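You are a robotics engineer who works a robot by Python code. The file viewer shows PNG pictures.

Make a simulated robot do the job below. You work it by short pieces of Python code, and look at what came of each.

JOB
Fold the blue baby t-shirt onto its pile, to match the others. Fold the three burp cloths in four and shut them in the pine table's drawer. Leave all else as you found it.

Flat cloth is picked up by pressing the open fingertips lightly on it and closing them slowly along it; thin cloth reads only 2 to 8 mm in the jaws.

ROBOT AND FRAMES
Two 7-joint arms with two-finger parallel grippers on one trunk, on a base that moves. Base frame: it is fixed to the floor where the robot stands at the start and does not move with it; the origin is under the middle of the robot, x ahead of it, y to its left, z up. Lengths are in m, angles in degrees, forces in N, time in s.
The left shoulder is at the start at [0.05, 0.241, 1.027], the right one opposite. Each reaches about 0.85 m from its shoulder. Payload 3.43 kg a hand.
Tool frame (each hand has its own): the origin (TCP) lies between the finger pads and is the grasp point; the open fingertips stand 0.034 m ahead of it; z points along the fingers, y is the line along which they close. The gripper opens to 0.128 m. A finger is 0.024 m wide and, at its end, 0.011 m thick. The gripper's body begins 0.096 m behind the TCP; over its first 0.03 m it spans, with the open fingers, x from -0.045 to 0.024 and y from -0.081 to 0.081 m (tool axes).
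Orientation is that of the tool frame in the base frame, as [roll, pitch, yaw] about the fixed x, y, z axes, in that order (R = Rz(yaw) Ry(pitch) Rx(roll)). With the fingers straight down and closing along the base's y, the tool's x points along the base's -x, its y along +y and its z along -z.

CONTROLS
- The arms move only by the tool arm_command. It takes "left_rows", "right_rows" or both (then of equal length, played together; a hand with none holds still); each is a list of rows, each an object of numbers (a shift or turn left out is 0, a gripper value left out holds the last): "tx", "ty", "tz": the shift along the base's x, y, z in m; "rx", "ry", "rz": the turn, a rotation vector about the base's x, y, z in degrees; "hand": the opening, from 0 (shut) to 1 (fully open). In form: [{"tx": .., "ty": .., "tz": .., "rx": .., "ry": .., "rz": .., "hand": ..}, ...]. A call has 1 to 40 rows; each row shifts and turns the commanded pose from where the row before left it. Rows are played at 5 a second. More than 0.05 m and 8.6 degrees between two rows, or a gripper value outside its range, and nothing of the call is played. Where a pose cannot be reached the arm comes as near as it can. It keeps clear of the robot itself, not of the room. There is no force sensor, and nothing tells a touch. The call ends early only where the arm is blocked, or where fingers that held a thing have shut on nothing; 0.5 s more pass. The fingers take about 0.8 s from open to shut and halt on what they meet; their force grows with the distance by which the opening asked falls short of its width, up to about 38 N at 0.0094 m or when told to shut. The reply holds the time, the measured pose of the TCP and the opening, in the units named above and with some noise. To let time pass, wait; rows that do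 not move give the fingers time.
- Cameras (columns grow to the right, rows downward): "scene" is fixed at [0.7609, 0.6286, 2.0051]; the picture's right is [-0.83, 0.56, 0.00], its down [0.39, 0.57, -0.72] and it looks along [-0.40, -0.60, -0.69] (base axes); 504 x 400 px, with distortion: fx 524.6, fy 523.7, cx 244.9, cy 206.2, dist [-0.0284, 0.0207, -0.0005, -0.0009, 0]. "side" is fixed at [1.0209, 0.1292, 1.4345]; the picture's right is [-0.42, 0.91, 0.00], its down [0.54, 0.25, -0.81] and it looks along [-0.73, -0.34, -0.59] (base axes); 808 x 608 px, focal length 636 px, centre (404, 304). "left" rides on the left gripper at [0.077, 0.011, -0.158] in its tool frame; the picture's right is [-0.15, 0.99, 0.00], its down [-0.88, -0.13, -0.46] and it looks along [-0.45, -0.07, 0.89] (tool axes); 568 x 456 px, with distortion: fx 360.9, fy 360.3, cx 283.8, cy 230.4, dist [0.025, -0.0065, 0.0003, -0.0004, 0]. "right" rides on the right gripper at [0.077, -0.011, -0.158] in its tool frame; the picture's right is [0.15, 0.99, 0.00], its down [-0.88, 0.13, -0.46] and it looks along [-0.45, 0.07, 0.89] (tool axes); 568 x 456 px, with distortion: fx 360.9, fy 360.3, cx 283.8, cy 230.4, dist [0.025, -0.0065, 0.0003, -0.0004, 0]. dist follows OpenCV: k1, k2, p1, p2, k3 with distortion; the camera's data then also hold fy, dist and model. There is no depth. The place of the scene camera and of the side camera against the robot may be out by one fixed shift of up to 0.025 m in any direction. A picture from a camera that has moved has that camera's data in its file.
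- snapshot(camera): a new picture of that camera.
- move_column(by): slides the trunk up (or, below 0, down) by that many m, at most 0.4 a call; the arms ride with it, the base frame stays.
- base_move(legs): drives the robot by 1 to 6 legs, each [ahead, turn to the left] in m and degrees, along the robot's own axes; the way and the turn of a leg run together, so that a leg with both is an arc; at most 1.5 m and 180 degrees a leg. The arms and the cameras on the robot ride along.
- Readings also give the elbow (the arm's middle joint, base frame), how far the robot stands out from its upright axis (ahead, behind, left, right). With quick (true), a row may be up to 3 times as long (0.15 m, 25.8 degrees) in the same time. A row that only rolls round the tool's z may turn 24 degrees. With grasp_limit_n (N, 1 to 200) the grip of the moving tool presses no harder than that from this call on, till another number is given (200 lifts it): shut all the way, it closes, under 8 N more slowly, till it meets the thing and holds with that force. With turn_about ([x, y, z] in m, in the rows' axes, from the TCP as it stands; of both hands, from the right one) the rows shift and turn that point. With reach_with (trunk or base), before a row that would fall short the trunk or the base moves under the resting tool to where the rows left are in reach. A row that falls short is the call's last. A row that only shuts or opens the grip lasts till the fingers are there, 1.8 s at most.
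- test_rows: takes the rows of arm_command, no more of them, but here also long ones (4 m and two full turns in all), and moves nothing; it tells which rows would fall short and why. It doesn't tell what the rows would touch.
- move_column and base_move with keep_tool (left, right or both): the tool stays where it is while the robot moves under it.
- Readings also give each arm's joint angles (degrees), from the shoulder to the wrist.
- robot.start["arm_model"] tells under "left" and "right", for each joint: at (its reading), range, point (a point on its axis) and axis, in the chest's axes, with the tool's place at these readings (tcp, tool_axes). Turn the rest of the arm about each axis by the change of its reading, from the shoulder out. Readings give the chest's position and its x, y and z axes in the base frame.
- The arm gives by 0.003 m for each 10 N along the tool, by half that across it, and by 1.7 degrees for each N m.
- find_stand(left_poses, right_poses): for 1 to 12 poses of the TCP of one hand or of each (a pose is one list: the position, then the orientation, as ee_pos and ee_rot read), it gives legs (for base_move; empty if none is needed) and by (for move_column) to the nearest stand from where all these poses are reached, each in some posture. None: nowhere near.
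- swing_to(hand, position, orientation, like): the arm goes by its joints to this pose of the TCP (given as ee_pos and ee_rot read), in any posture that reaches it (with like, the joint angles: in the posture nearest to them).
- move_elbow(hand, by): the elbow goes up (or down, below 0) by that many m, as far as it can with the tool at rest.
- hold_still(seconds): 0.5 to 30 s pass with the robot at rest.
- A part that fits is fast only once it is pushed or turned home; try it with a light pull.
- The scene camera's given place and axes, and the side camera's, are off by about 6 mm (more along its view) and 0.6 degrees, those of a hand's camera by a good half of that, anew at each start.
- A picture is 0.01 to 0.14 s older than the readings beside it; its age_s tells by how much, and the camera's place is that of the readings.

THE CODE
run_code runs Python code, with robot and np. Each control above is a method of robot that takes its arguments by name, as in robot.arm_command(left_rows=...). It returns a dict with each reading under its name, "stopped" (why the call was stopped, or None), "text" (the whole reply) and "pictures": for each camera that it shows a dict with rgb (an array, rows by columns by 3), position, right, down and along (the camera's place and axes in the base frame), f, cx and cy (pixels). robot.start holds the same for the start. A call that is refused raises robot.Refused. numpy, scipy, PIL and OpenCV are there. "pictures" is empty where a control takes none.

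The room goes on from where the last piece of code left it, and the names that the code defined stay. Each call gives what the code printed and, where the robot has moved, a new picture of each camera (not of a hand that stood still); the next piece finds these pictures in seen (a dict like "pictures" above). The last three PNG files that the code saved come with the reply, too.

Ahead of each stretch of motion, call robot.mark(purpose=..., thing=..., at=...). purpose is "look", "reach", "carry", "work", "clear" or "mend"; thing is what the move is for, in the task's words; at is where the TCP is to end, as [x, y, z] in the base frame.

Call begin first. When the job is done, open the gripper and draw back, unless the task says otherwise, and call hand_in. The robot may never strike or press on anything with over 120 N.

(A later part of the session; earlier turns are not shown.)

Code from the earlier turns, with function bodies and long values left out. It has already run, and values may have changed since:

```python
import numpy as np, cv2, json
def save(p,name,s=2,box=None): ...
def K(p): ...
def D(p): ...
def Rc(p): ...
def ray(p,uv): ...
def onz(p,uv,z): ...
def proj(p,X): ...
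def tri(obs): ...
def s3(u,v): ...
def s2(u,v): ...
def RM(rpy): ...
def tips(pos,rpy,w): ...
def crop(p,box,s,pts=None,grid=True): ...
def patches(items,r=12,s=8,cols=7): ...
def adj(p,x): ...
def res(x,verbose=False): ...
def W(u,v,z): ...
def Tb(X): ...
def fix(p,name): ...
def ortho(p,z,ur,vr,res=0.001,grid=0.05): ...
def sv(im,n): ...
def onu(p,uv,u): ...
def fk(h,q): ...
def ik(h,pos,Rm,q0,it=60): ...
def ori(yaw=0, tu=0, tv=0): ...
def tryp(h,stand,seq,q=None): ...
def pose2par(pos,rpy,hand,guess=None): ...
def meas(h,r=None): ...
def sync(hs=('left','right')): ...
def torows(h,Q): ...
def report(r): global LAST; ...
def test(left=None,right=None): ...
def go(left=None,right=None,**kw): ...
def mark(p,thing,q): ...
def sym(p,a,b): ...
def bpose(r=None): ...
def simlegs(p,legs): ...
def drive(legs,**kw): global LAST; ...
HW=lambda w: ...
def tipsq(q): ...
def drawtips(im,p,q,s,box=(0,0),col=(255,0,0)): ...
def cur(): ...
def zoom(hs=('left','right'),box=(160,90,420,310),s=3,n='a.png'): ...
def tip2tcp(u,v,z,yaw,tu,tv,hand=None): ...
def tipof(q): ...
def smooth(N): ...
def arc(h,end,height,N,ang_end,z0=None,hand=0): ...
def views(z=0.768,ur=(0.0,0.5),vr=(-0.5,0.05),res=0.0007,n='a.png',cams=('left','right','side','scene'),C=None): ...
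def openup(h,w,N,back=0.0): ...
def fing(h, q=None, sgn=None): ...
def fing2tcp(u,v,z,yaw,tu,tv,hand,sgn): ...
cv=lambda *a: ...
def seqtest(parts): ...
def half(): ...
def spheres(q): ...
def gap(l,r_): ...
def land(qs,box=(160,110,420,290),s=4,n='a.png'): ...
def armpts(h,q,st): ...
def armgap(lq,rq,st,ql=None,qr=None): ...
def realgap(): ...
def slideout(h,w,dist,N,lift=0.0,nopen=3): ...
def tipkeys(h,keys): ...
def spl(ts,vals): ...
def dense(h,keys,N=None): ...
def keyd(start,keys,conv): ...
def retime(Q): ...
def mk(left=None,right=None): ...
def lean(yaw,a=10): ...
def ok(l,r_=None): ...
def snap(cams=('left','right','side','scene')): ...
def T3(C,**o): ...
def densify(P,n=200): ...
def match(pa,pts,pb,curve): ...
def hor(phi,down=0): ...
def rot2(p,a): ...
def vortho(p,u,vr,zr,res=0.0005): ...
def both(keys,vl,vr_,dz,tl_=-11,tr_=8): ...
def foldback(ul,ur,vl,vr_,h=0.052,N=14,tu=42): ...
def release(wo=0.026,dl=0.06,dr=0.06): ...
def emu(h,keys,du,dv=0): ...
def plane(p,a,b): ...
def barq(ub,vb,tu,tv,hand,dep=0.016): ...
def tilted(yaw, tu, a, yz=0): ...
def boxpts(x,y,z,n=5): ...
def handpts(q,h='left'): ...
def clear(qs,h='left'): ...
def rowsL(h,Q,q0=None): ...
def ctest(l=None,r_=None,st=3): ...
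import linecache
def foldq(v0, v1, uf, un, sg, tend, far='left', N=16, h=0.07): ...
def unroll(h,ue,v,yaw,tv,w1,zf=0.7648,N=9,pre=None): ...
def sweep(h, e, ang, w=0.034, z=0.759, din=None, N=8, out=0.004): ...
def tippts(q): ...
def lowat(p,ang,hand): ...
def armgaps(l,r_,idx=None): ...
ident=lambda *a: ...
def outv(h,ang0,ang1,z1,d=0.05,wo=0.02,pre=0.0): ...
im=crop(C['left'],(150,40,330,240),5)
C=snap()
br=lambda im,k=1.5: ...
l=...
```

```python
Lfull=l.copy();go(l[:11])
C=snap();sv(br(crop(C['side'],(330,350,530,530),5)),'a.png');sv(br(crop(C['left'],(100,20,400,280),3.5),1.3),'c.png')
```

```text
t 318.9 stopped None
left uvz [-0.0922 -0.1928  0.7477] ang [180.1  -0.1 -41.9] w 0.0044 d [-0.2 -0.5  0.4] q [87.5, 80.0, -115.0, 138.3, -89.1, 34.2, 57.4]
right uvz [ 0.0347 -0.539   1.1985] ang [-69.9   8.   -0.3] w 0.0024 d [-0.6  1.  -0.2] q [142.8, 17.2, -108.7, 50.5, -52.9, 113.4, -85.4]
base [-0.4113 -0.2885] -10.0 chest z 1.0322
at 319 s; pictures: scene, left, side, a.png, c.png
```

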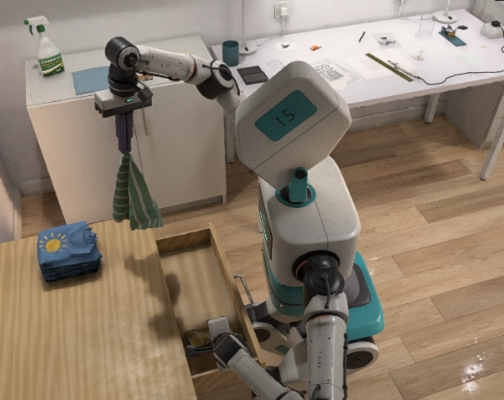

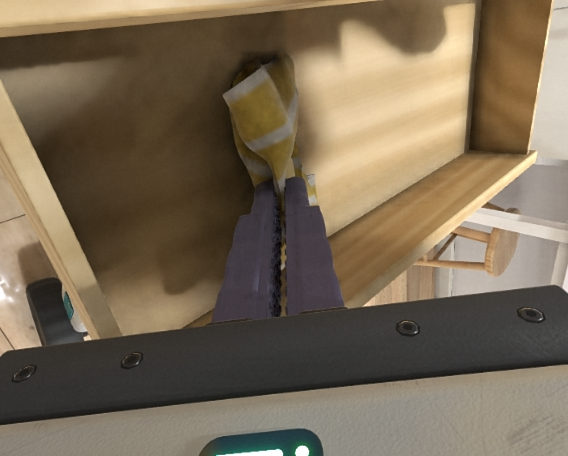

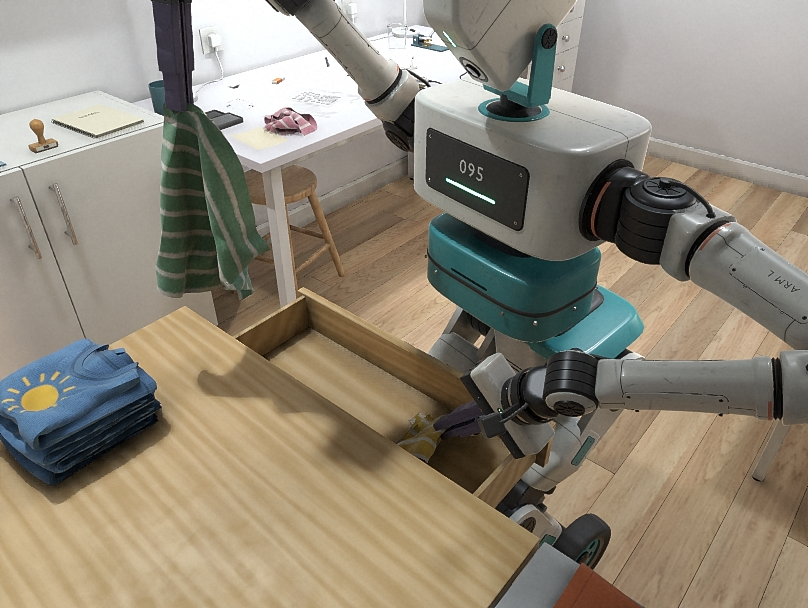

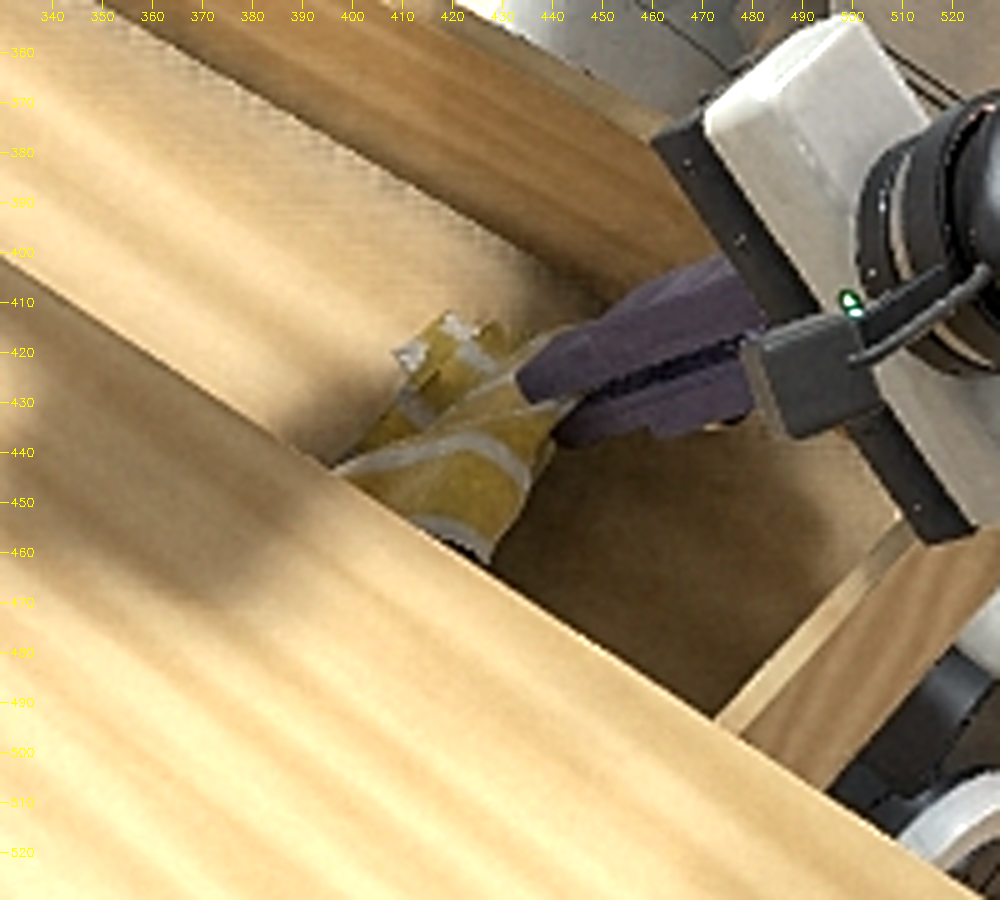

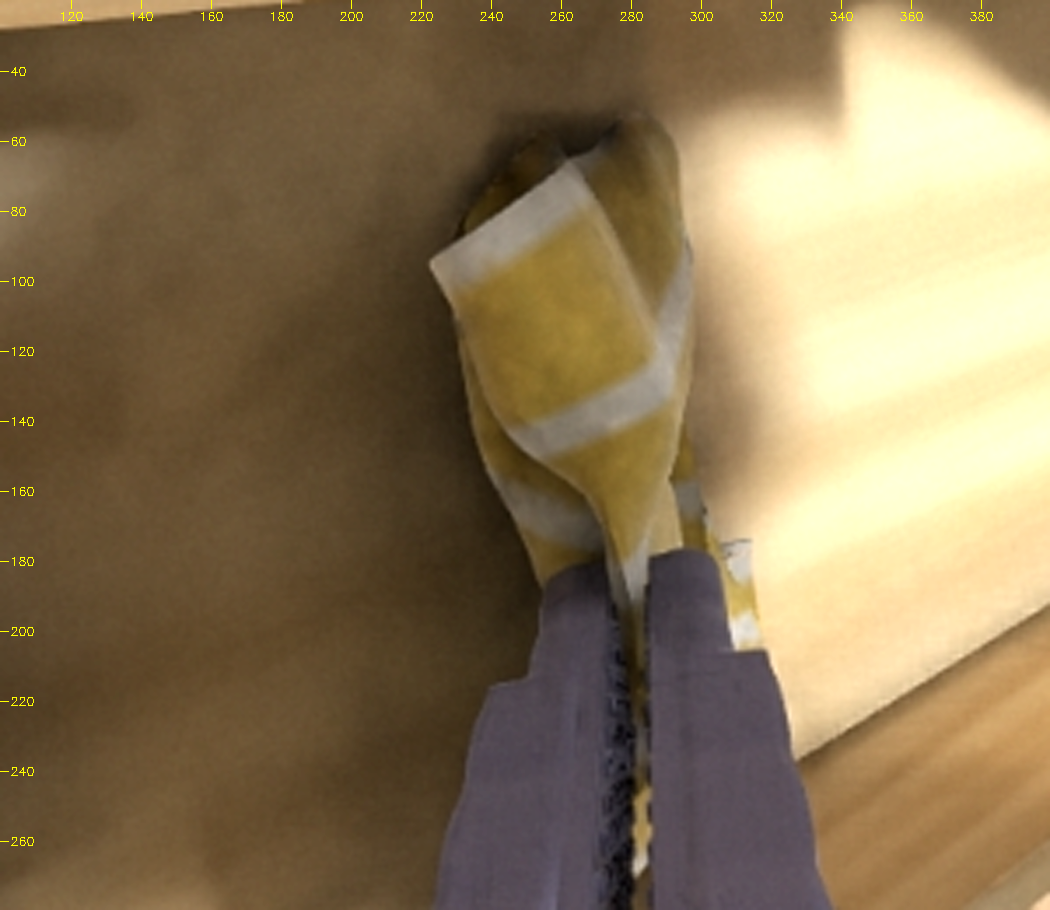

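```python
l=tipkeys('left',[(4,-0.092,-0.194,0.698,*tilted(180,0,-29,0),0),(7,-0.092,-0.186,0.680,*tilted(180,0,-18,0),0)])
mark('carry','yellow burp cloth',l[-1]);go(l)
w=HW(0.036)
l=tipkeys('left',[(1,-0.092,-0.186,0.680,*tilted(180,0,-17,0),HW(0.012)),(6,-0.092,-0.170,0.680,*tilted(180,0,-6,0),w),(7,-0.092,-0.170,0.683,*tilted(180,0,-5,0),w),(12,-0.092,-0.168,0.76,*tilted(180,0,-5,0),w),(15,-0.088,-0.16,0.815,*tilted(170,0,-10,0),w)])
print(clear(l))
if ok(l): mark('clear','yellow burp cloth',l[-1]);go(l)
C=snap();sv(br(crop(C['side'],(350,370,530,530),5)),'a.png');sv(br(crop(C['left'],(150,60,480,300),3),1.3),'c.png')
```

```text
t 320.8 stopped None
left uvz [-0.0919 -0.1764  0.7132] ang [179.9   0.4 -17.7] w 0.0044 d [ 0.1 -0.9  0.9] q [91.4, 63.3, -115.8, 139.0, -108.3, 56.0, 87.8]
right uvz [ 0.0346 -0.539   1.1986] ang [-69.9   8.   -0.3] w 0.0024 d [-0.7  1.  -0.1] q [142.8, 17.3, -108.7, 50.7, -52.9, 113.3, -85.3]
base [-0.4113 -0.2885] -10.0 chest z 1.0329
{'table': (0.071, 0), 'front': (0.067, 0), 'wl': (0.012, 4), 'wr': (0.38, 6), 'floor': (0.013, 1), 'pile': (0.339, 6)}
every row is in reach
t 324.3 stopped None
left uvz [-0.0881 -0.1544  0.8484] ang [170.    0.1  -9.9] w 0.0348 d [-0.1 -0.3 -0.1] q [111.8, 63.8, -101.3, 140.5, -76.8, 78.2, 75.2]
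right uvz [ 0.0346 -0.5392  1.1985] ang [-69.9   8.   -0.3] w 0.0024 d [-0.6  0.8 -0.2] q [142.8, 17.3, -108.7, 50.8, -52.9, 113.2, -85.3]
base [-0.4113 -0.2885] -10.0 chest z 1.0332
at 324 s; pictures: scene, left, side, a.png, c.png
```

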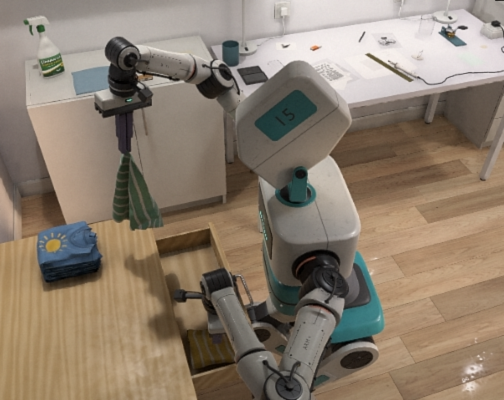

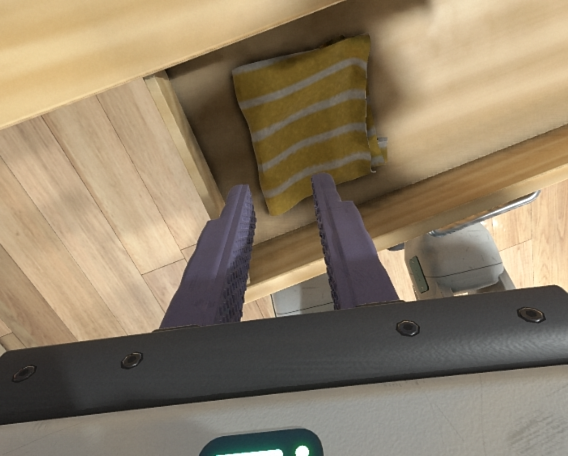

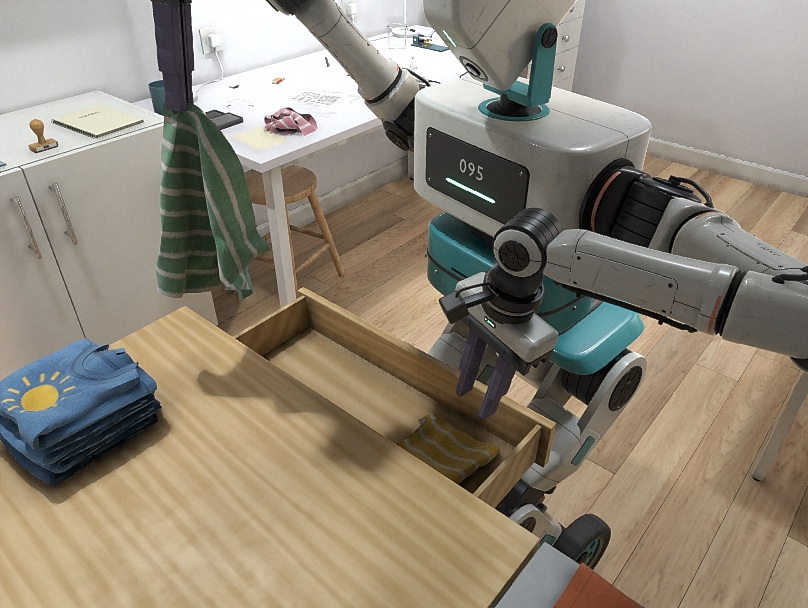

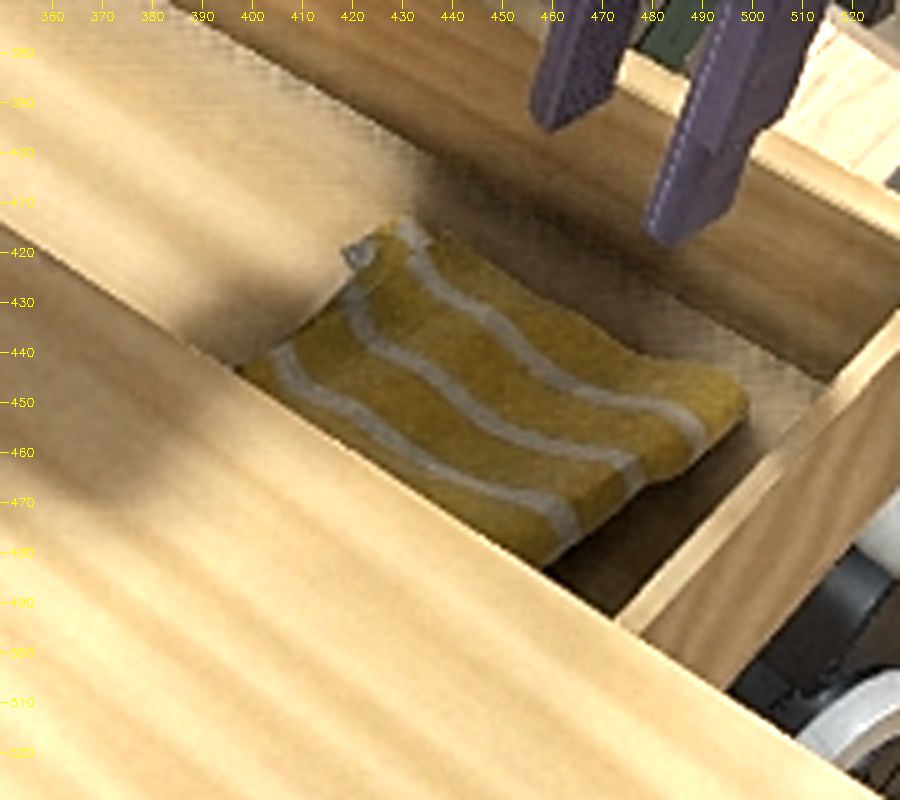

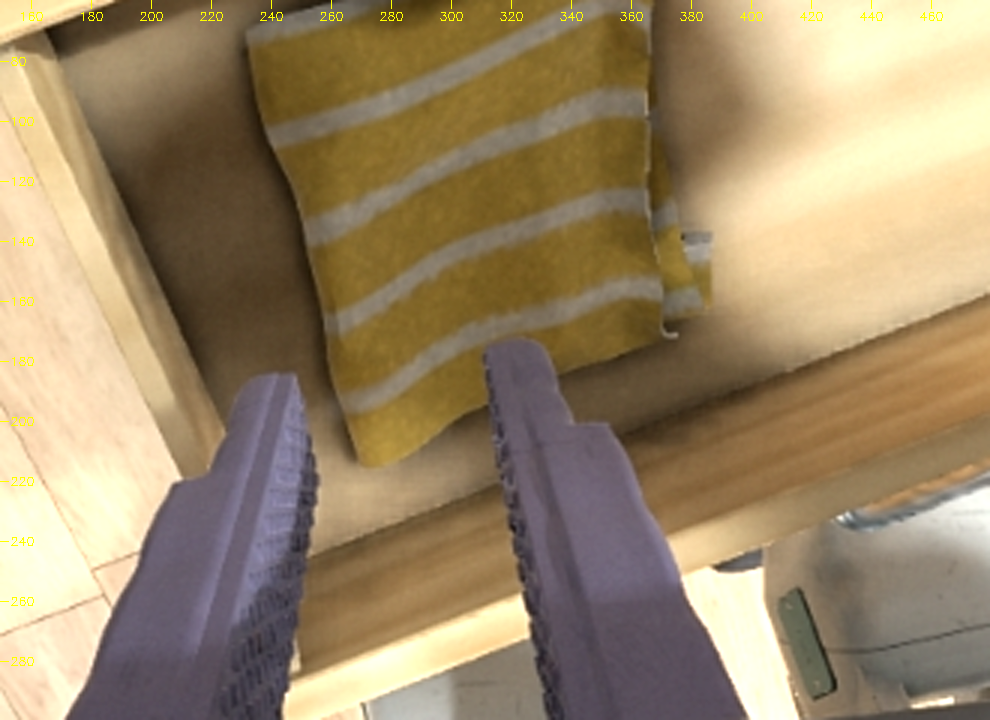

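```python
print('fold near',T3(C,side=(498,447),left=(271,213)),'end near',T3(C,side=(430,414),left=(374,171)))
sv(br(ortho(C['left'],0.675,(-0.2,0.02),(-0.34,-0.09),0.0005)),'c.png')
sv(np.hstack([br(crop(C['side'],(140,90,290,310),4),1.3),cv2.resize(br(crop(C['scene'],(100,140,175,240),8),1.3),(660,880))]),'a.png');sv(crop(C['right'],(190,10,350,200),5),'b.png')
```

```text
fold near (array([-0.151 , -0.1502,  0.6754]), [0.0004, 0.0004]) end near (array([-0.1454, -0.269 ,  0.6712]), [0.0073, 0.0073])
at 324 s; pictures: c.png, a.png, b.png
```

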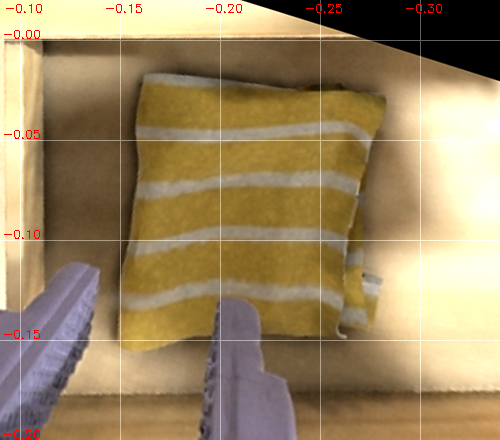

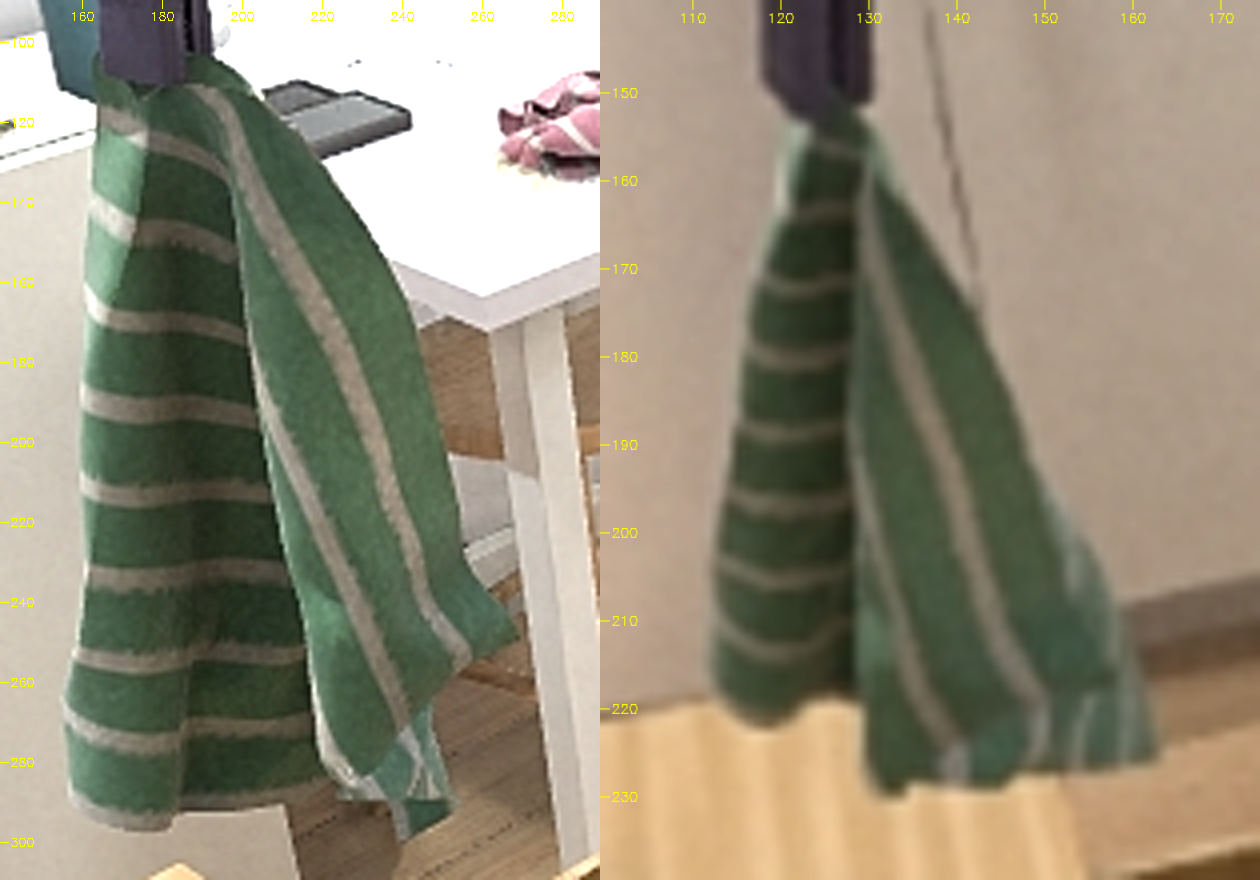

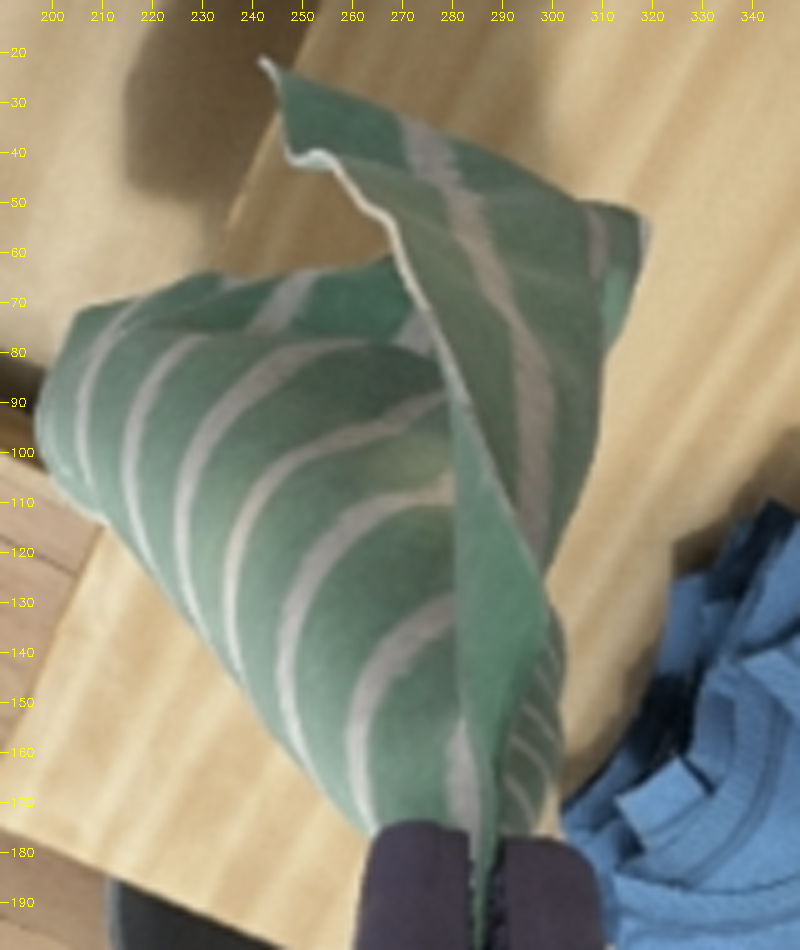

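```python
Dc,_=T3(C,side=(269,249),right=(242,21));print(Dc,_,T3(C,side=(269,249),right=(242,21),scene=(158,218)))
s1,_=T3(C,side=(255,255.5),right=(274,33));print('stripe1 at long edge',s1,_)
s2,_=T3(C,side=(240,273),right=(308,50));print('stripe2',s2,_)
k1,_=T3(C,side=(258,233),right=(247,41));print('kink on short edge',k1,_)
k2,_=T3(C,side=(248,185),right=(268,55));print('short edge higher',k2,_)
print(tipof(meas('right')))
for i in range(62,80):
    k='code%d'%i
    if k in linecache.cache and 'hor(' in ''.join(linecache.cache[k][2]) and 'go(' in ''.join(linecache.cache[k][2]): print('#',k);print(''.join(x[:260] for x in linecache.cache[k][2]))
```

```text
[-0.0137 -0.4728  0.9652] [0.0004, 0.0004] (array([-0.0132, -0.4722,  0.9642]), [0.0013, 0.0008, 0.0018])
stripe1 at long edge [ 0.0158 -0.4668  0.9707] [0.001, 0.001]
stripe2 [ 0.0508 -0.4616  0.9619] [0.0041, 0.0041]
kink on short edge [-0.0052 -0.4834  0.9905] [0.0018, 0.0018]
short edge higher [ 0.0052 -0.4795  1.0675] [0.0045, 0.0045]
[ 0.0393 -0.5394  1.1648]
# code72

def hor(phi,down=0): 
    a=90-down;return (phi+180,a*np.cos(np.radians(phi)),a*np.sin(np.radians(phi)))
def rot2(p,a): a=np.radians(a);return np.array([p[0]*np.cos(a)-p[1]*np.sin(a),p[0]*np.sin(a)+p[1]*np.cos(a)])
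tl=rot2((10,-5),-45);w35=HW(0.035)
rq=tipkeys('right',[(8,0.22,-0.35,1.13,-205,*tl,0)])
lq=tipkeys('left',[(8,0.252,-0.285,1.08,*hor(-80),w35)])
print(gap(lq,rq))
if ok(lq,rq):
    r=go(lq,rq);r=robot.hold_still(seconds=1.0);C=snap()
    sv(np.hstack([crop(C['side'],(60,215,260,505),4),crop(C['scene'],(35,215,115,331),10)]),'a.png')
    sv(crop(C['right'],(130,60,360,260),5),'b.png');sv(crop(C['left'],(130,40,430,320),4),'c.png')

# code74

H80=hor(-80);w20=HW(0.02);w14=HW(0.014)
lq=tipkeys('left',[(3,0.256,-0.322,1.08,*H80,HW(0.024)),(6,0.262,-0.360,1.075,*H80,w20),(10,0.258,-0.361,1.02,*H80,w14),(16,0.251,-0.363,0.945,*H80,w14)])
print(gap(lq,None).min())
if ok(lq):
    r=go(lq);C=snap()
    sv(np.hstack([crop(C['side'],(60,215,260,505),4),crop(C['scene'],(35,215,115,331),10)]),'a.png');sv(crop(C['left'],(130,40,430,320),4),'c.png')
at 324 s; pictures: none, as the robot has not moved
```

```python
robot.mark(purpose='reach',thing='green burp cloth',at=[float(a) for a in W(0.085,-0.17,0.98)])
drive([[0,18]])
rel=rot2(Dc[:2]-np.array([0.0393,-0.5394]),-80);tr=np.array([0.02,-0.30,1.16]);Dn=np.r_[tr[:2]+rel,0.96];print(Dn)
H=hor(-70);dd=np.array([np.cos(np.radians(-70)),np.sin(np.radians(-70)),0])
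pre=Dn-0.055*dd+[0,0,0.014]
r_=tipkeys('right',[(8,0.06,-0.345,1.165,-100,*rot2((8,0),-30),0),(18,*tr,-150,*rot2((8,0),-80),0)])
l=tipkeys('left',[(8,-0.06,-0.07,0.90,140,8,-45,HW(0.036)),(18,*pre,*H,HW(0.036))])
print(armgaps(l,r_))
if ok(l,r_): go(l,r_)
```

```text
t 325.8 stopped None
left uvz [-0.1439 -0.0625  0.8485] ang [188.    3.   -9.4] w 0.0348 d [0. 0. 0.] q [111.7, 63.6, -101.2, 140.4, -76.7, 78.2, 75.5]
right uvz [ 0.0912 -0.39    1.1982] ang [-52.2   7.7   2.6] w 0.0024 d [0. 0. 0.] q [142.7, 17.6, -108.5, 51.0, -52.8, 112.9, -85.0]
base [-0.4099 -0.2858] 8.3 chest z 1.0332
[ 0.0764 -0.2362  0.96  ]
[0.37  0.362 0.349 0.326 0.265 0.217 0.2  ]
every row is in reach
t 330.2 stopped None
left uvz [ 0.0463 -0.1522  0.9743] ang [110.3  30.8 -84.6] w 0.0348 d [0.4 0.4 0.3] q [69.8, 62.0, -75.1, 110.4, -10.5, 31.0, -89.0]
right uvz [ 0.018  -0.2948  1.1923] ang [-149.9    1.9   -7.7] w 0.0024 d [-1.1  0.6 -1.4] q [156.2, -9.6, -146.9, 43.5, -13.5, 114.6, 6.9]
base [-0.4099 -0.2858] 8.3 chest z 1.0272
at 330 s; pictures: scene, right, left, side
```

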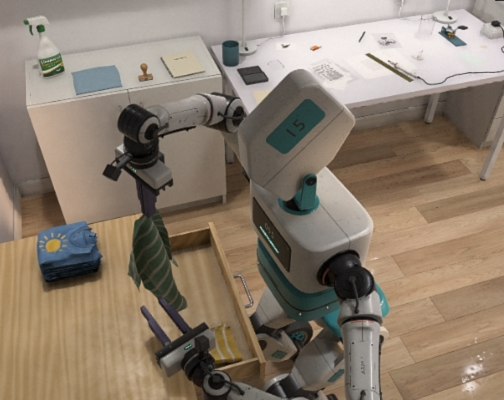

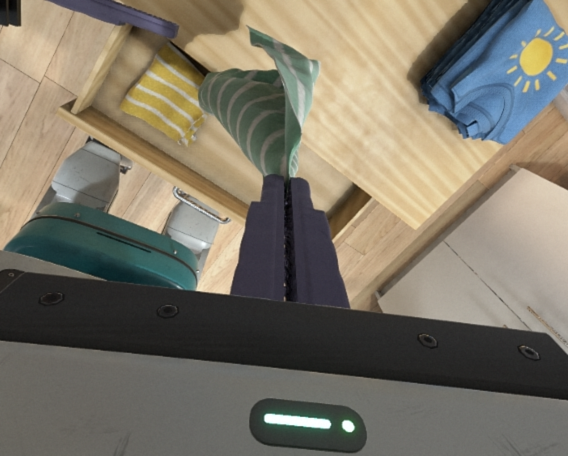

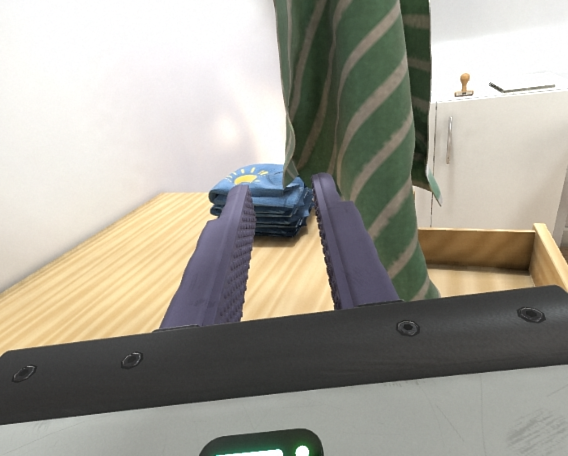

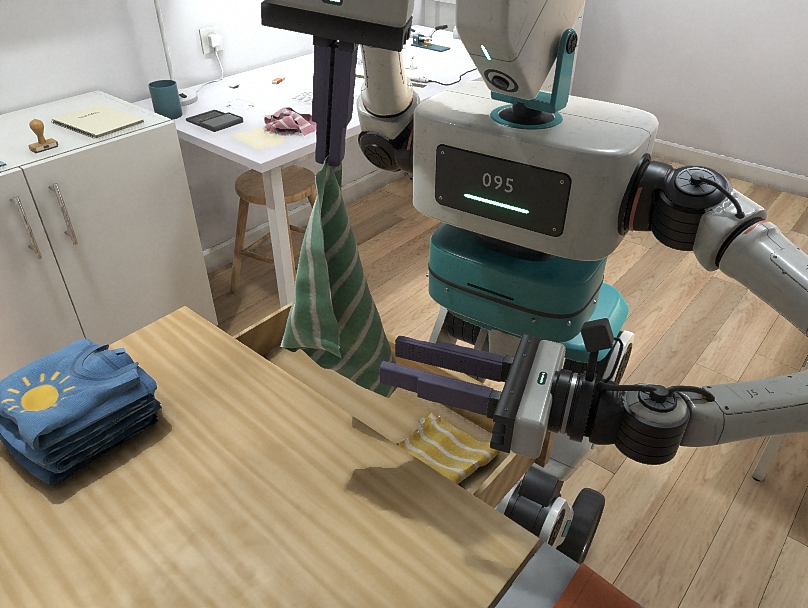

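```python
C0=snap();print(T3(C0,side=(340,358),right=(247,26),left=(284,188)))
robot.hold_still(seconds=1.0);C=snap()
sv(br(crop(C['side'],(270,290,420,420),6),1.2),'a.png');sv(crop(C['right'],(150,0,340,130),5),'b.png');sv(crop(C['left'],(210,80,370,240),6),'c.png')
```

```text
(array([ 0.0794, -0.2398,  0.9581]), [0.0016, 0.0017, 0.0015])
at 333 s; pictures: scene, side, a.png, b.png, c.png
```

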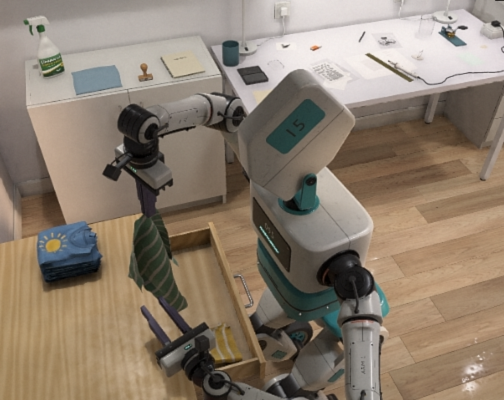

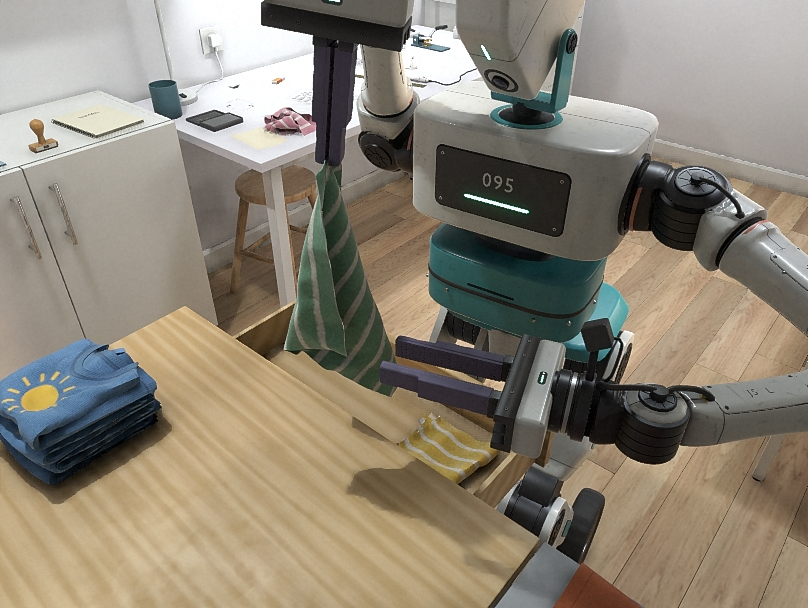

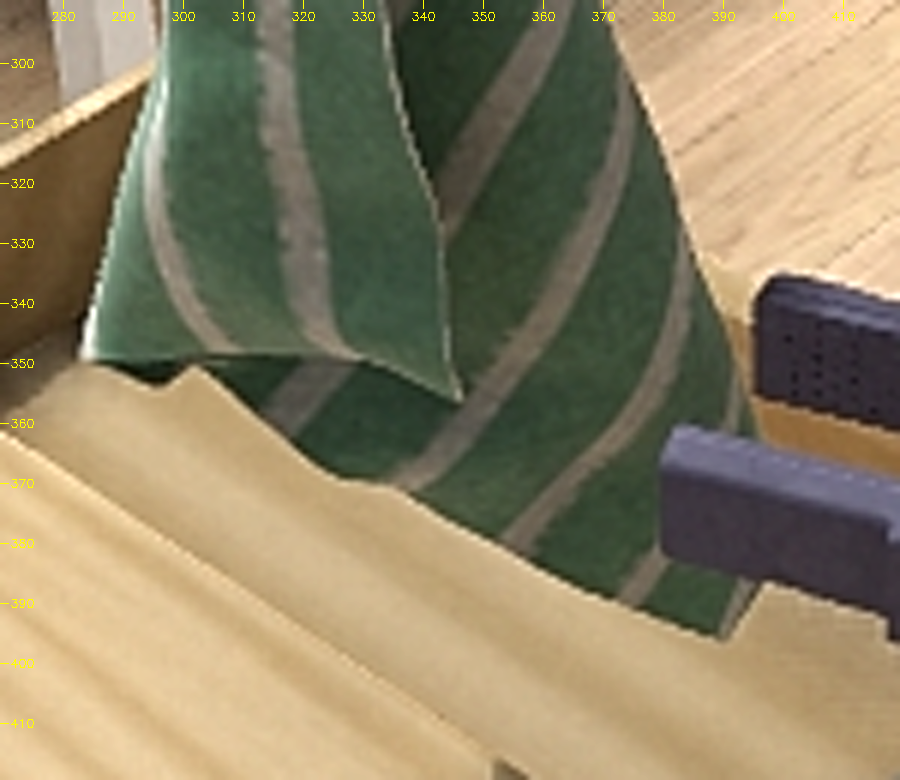

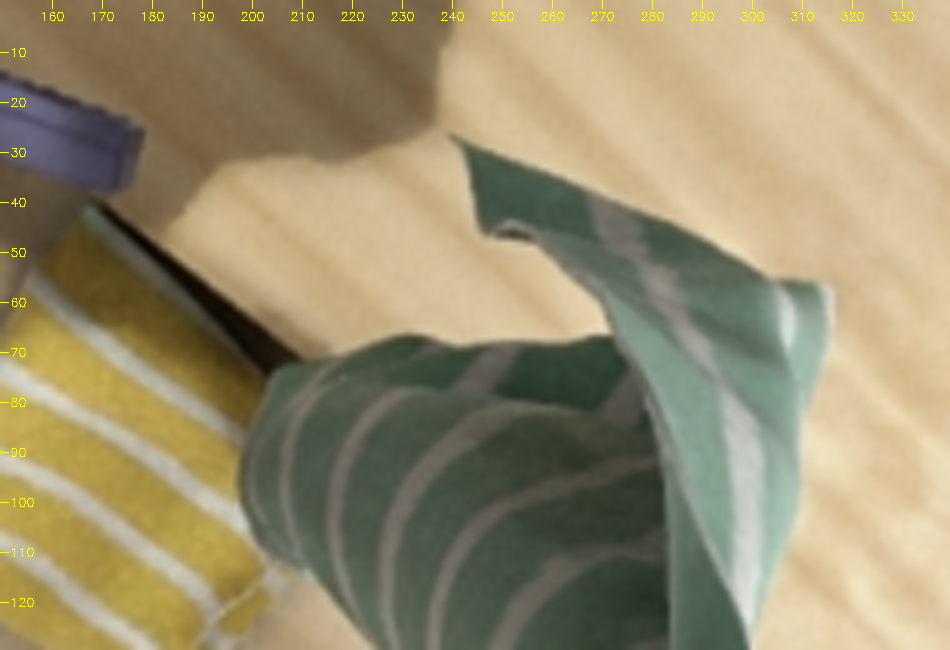

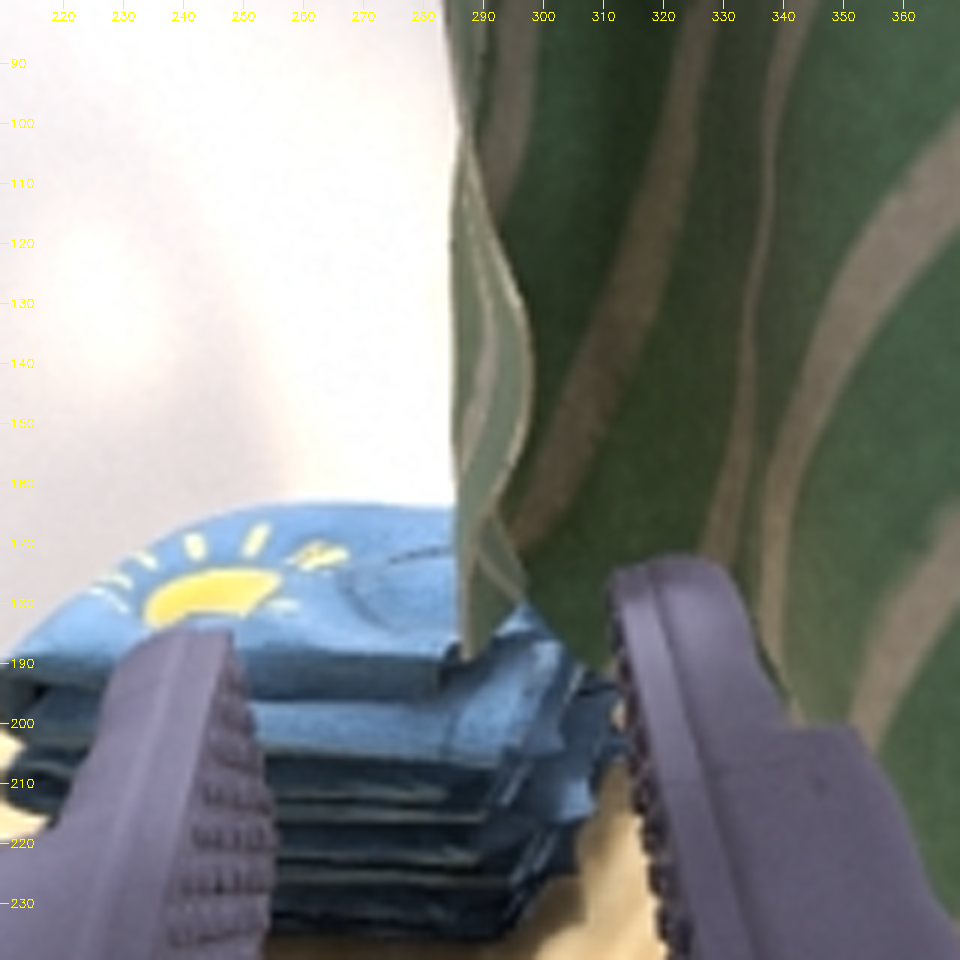

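```python
Dn,e=T3(C,side=(346.5,356.5),right=(240,26.5),left=(287,189));print(Dn,e)
s1,e=T3(C,side=(327,349),right=(268,38));print(s1,e)
tg=Dn+0.026*dd+[0,0,0.018]+0.002*np.array([-dd[1],dd[0],0])*-1
l=tipkeys('left',[(6,*tg,*H,HW(0.03))]);l=np.vstack([l,[np.r_[l[-1][:6],HW(w)] for w in(0.022,0.014,0.006,0,0)]])
print(tg,armgaps(l,None))
if ok(l): mark('reach','green burp cloth',l[-1]);go(l)
C=snap();sv(br(crop(C['side'],(270,290,420,420),6),1.2),'a.png');sv(crop(C['left'],(210,80,370,240),5),'c.png')
```

```text
[ 0.0747 -0.2346  0.9597] [0.0014, 0.0016, 0.0014]
[ 0.0813 -0.2607  0.959 ] [0.0013, 0.0013]
[ 0.0817 -0.2597  0.9777] [0.189 0.176 0.177 0.179 0.179]
every row is in reach
t 337.5 stopped None
left uvz [ 0.0704 -0.2276  0.9778] ang [109.8  30.7 -85. ] w 0.002 d [0.3 0.2 0.1] q [73.3, 49.3, -78.4, 108.0, -15.3, 21.0, -85.0]
right uvz [ 0.0182 -0.2949  1.1922] ang [-149.9    1.9   -7.7] w 0.0024 d [-1.   0.4 -1.5] q [156.1, -9.6, -146.8, 43.5, -13.6, 114.6, 6.9]
base [-0.4099 -0.2858] 8.3 chest z 1.0272
at 338 s; pictures: scene, left, side, a.png, c.png
```

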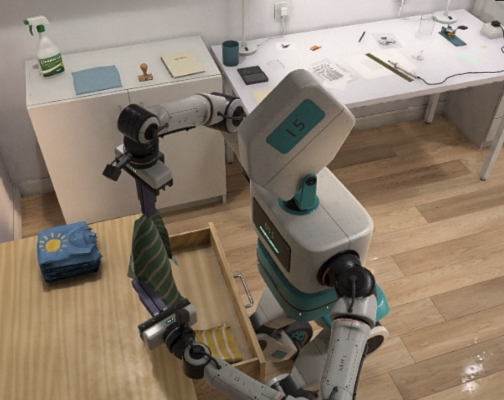

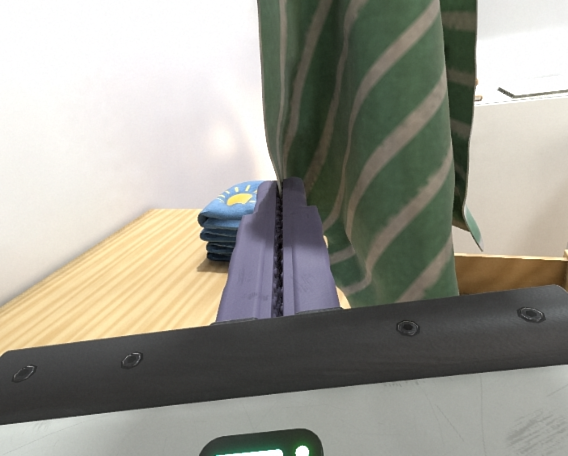

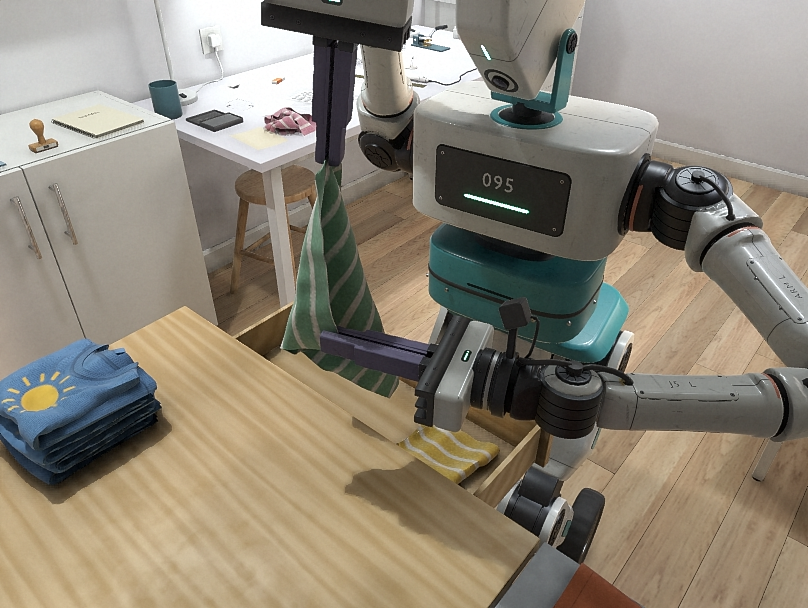

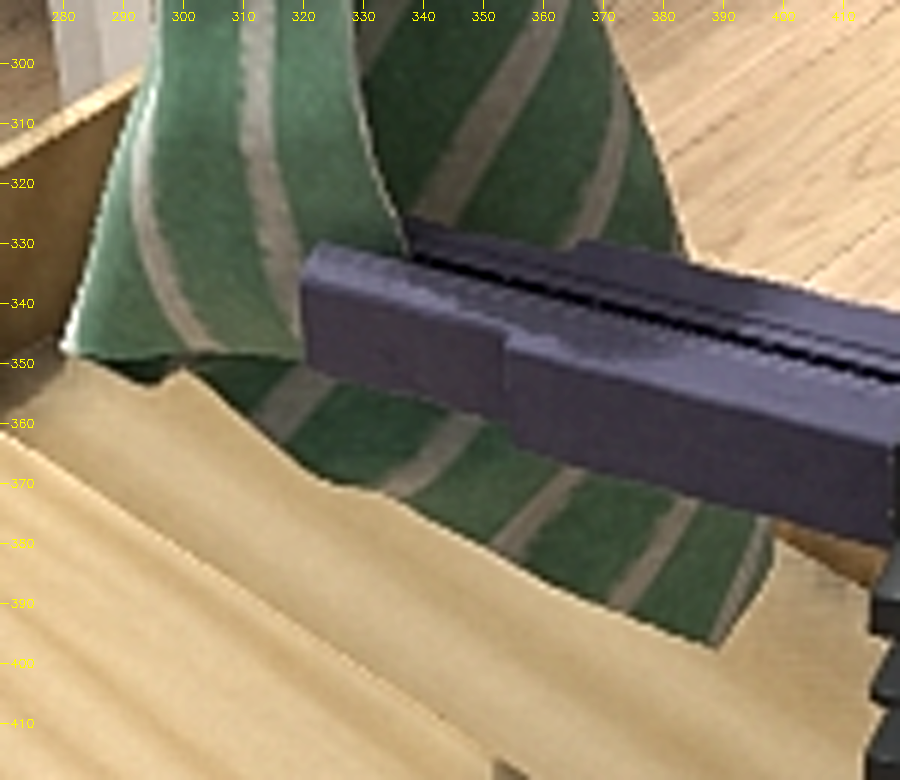

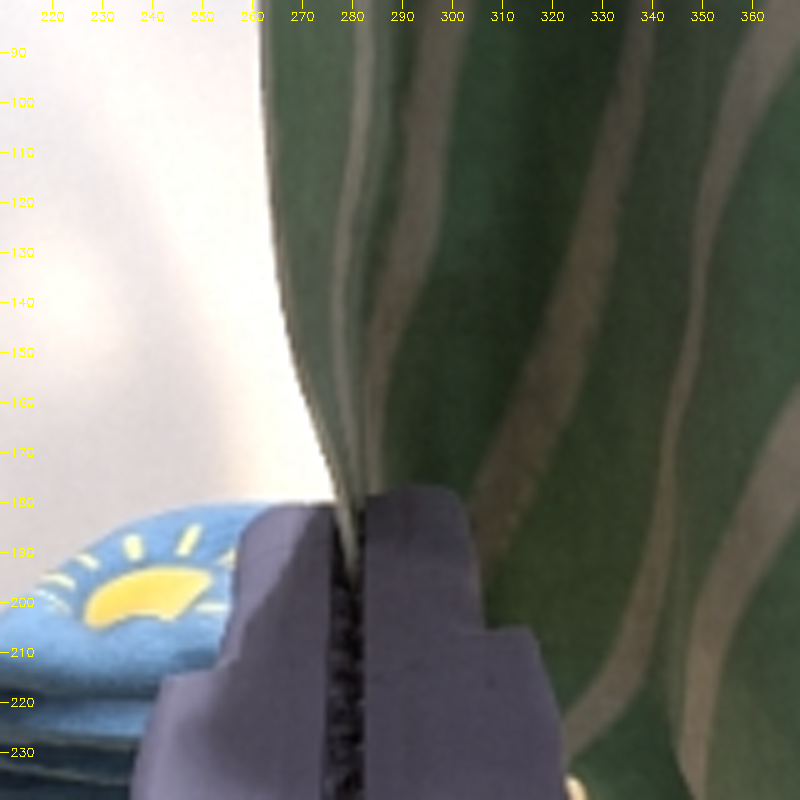

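```python
vl,vr_=-0.152,-0.357
l=tipkeys('left',[(6,0.06,-0.21,1.005,104,17,-62,0),(12,0.025,-0.17,1.045,97,6,-34,0),(18,0.0,vl,1.07,90,0,-11,0)])
r_=tipkeys('right',[(6,0.014,-0.326,1.15,-130,2,-1,0),(12,0.005,-0.35,1.112,-108,1,5,0),(18,0.0,vr_,1.07,-90,0,8,0)])
print([round(float(np.linalg.norm(tipof(a)-tipof(b))),3) for a,b in zip(l,r_)],armgaps(l,r_))
if armgaps(l,r_).min()>0.01 and ok(l,r_): mark('work','green burp cloth',l[-1]);go(l,r_)
C=snap();sv(br(crop(C['side'],(240,150,540,480),3),1.2),'a.png')
```

```text
[0.194, 0.192, 0.191, 0.191, 0.191, 0.191, 0.191, 0.19, 0.19, 0.191, 0.192, 0.193, 0.194, 0.196, 0.198, 0.2, 0.203, 0.205] [0.174 0.172 0.17  0.135 0.093 0.061 0.056]
every row is in reach
t 341.4 stopped None
left uvz [-0.0001 -0.1457  1.1032] ang [ 90.    0.1 -11. ] w 0.002 d [-0.1 -0.2 -0.2] q [141.3, 22.2, -110.3, 76.3, -37.0, 95.7, -46.0]
right uvz [ 0.     -0.3622  1.1037] ang [-90.1   0.1   8.1] w 0.0024 d [ 0.  -0.4  0. ] q [151.7, 29.4, -118.6, 87.7, -35.1, 93.6, -32.1]
base [-0.4099 -0.2858] 8.3 chest z 1.0266
at 341 s; pictures: scene, right, left, side, a.png
```

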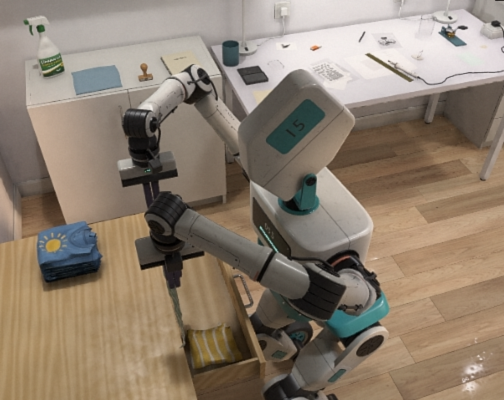

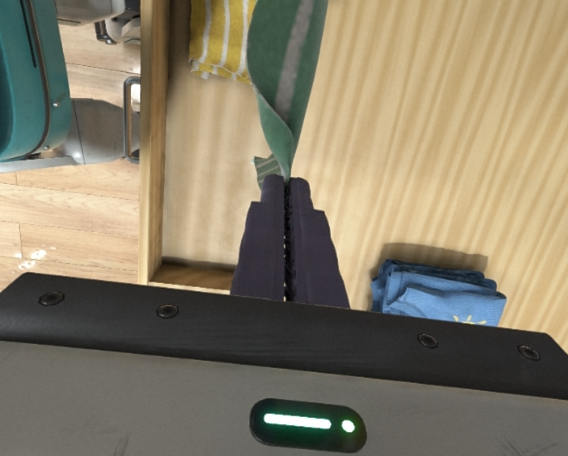

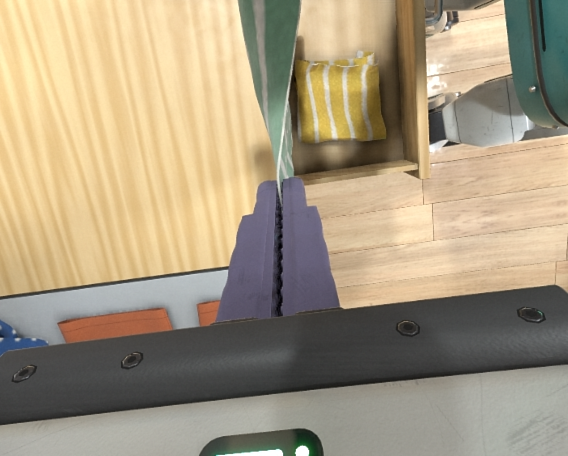

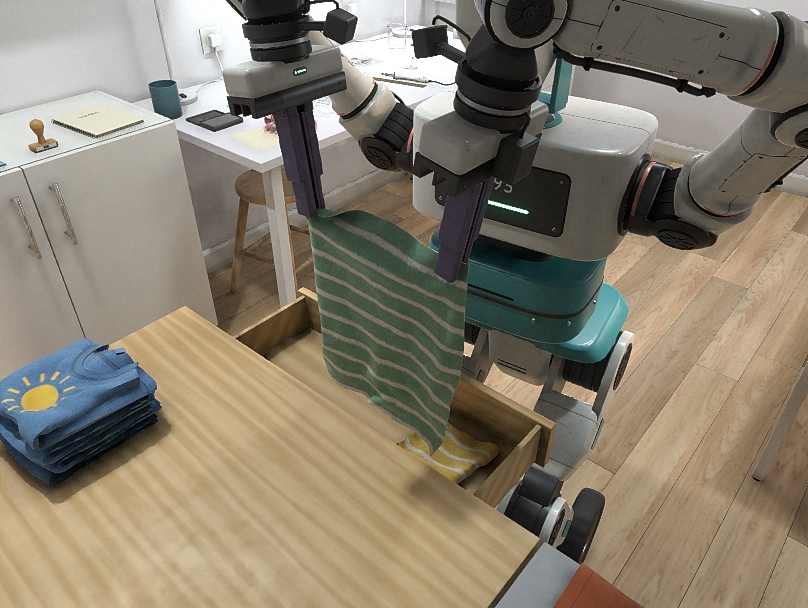

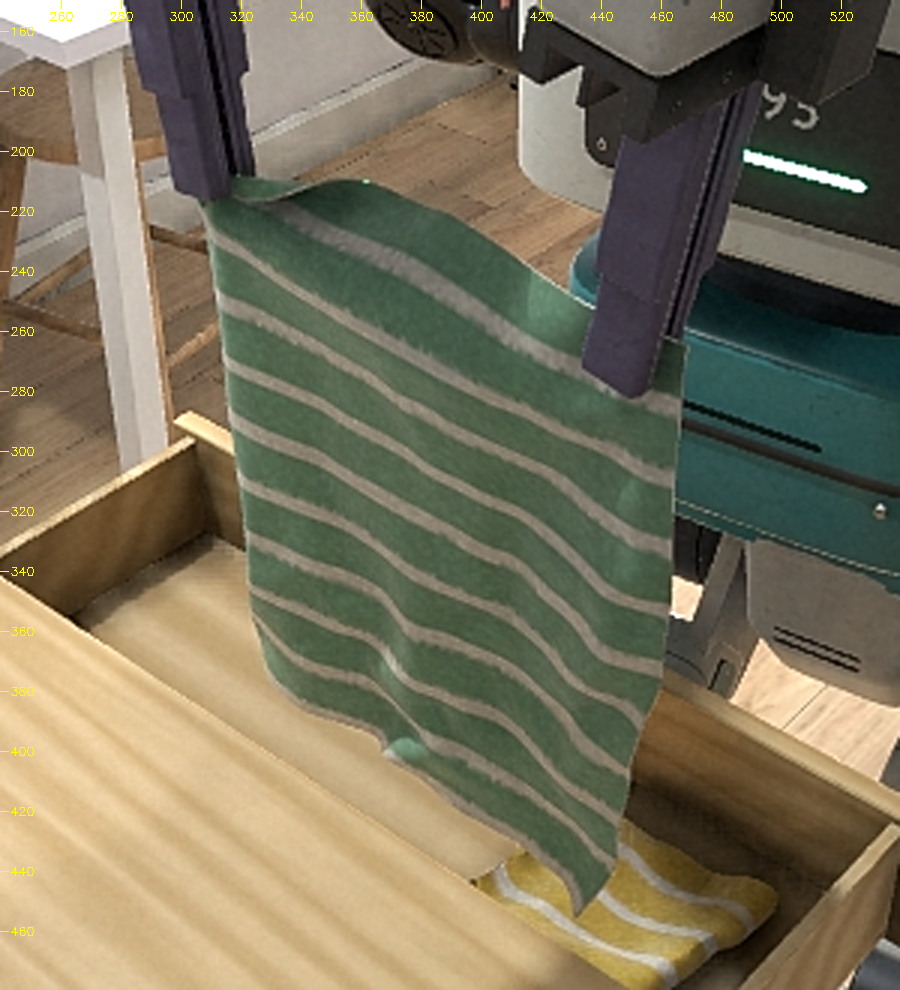

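```python
sv(br(vortho(C['side'],0.003,(-0.40,-0.10),(0.75,1.12),0.0005),1.2),'a.png')
```

```text
at 341 s; pictures: a.png
```

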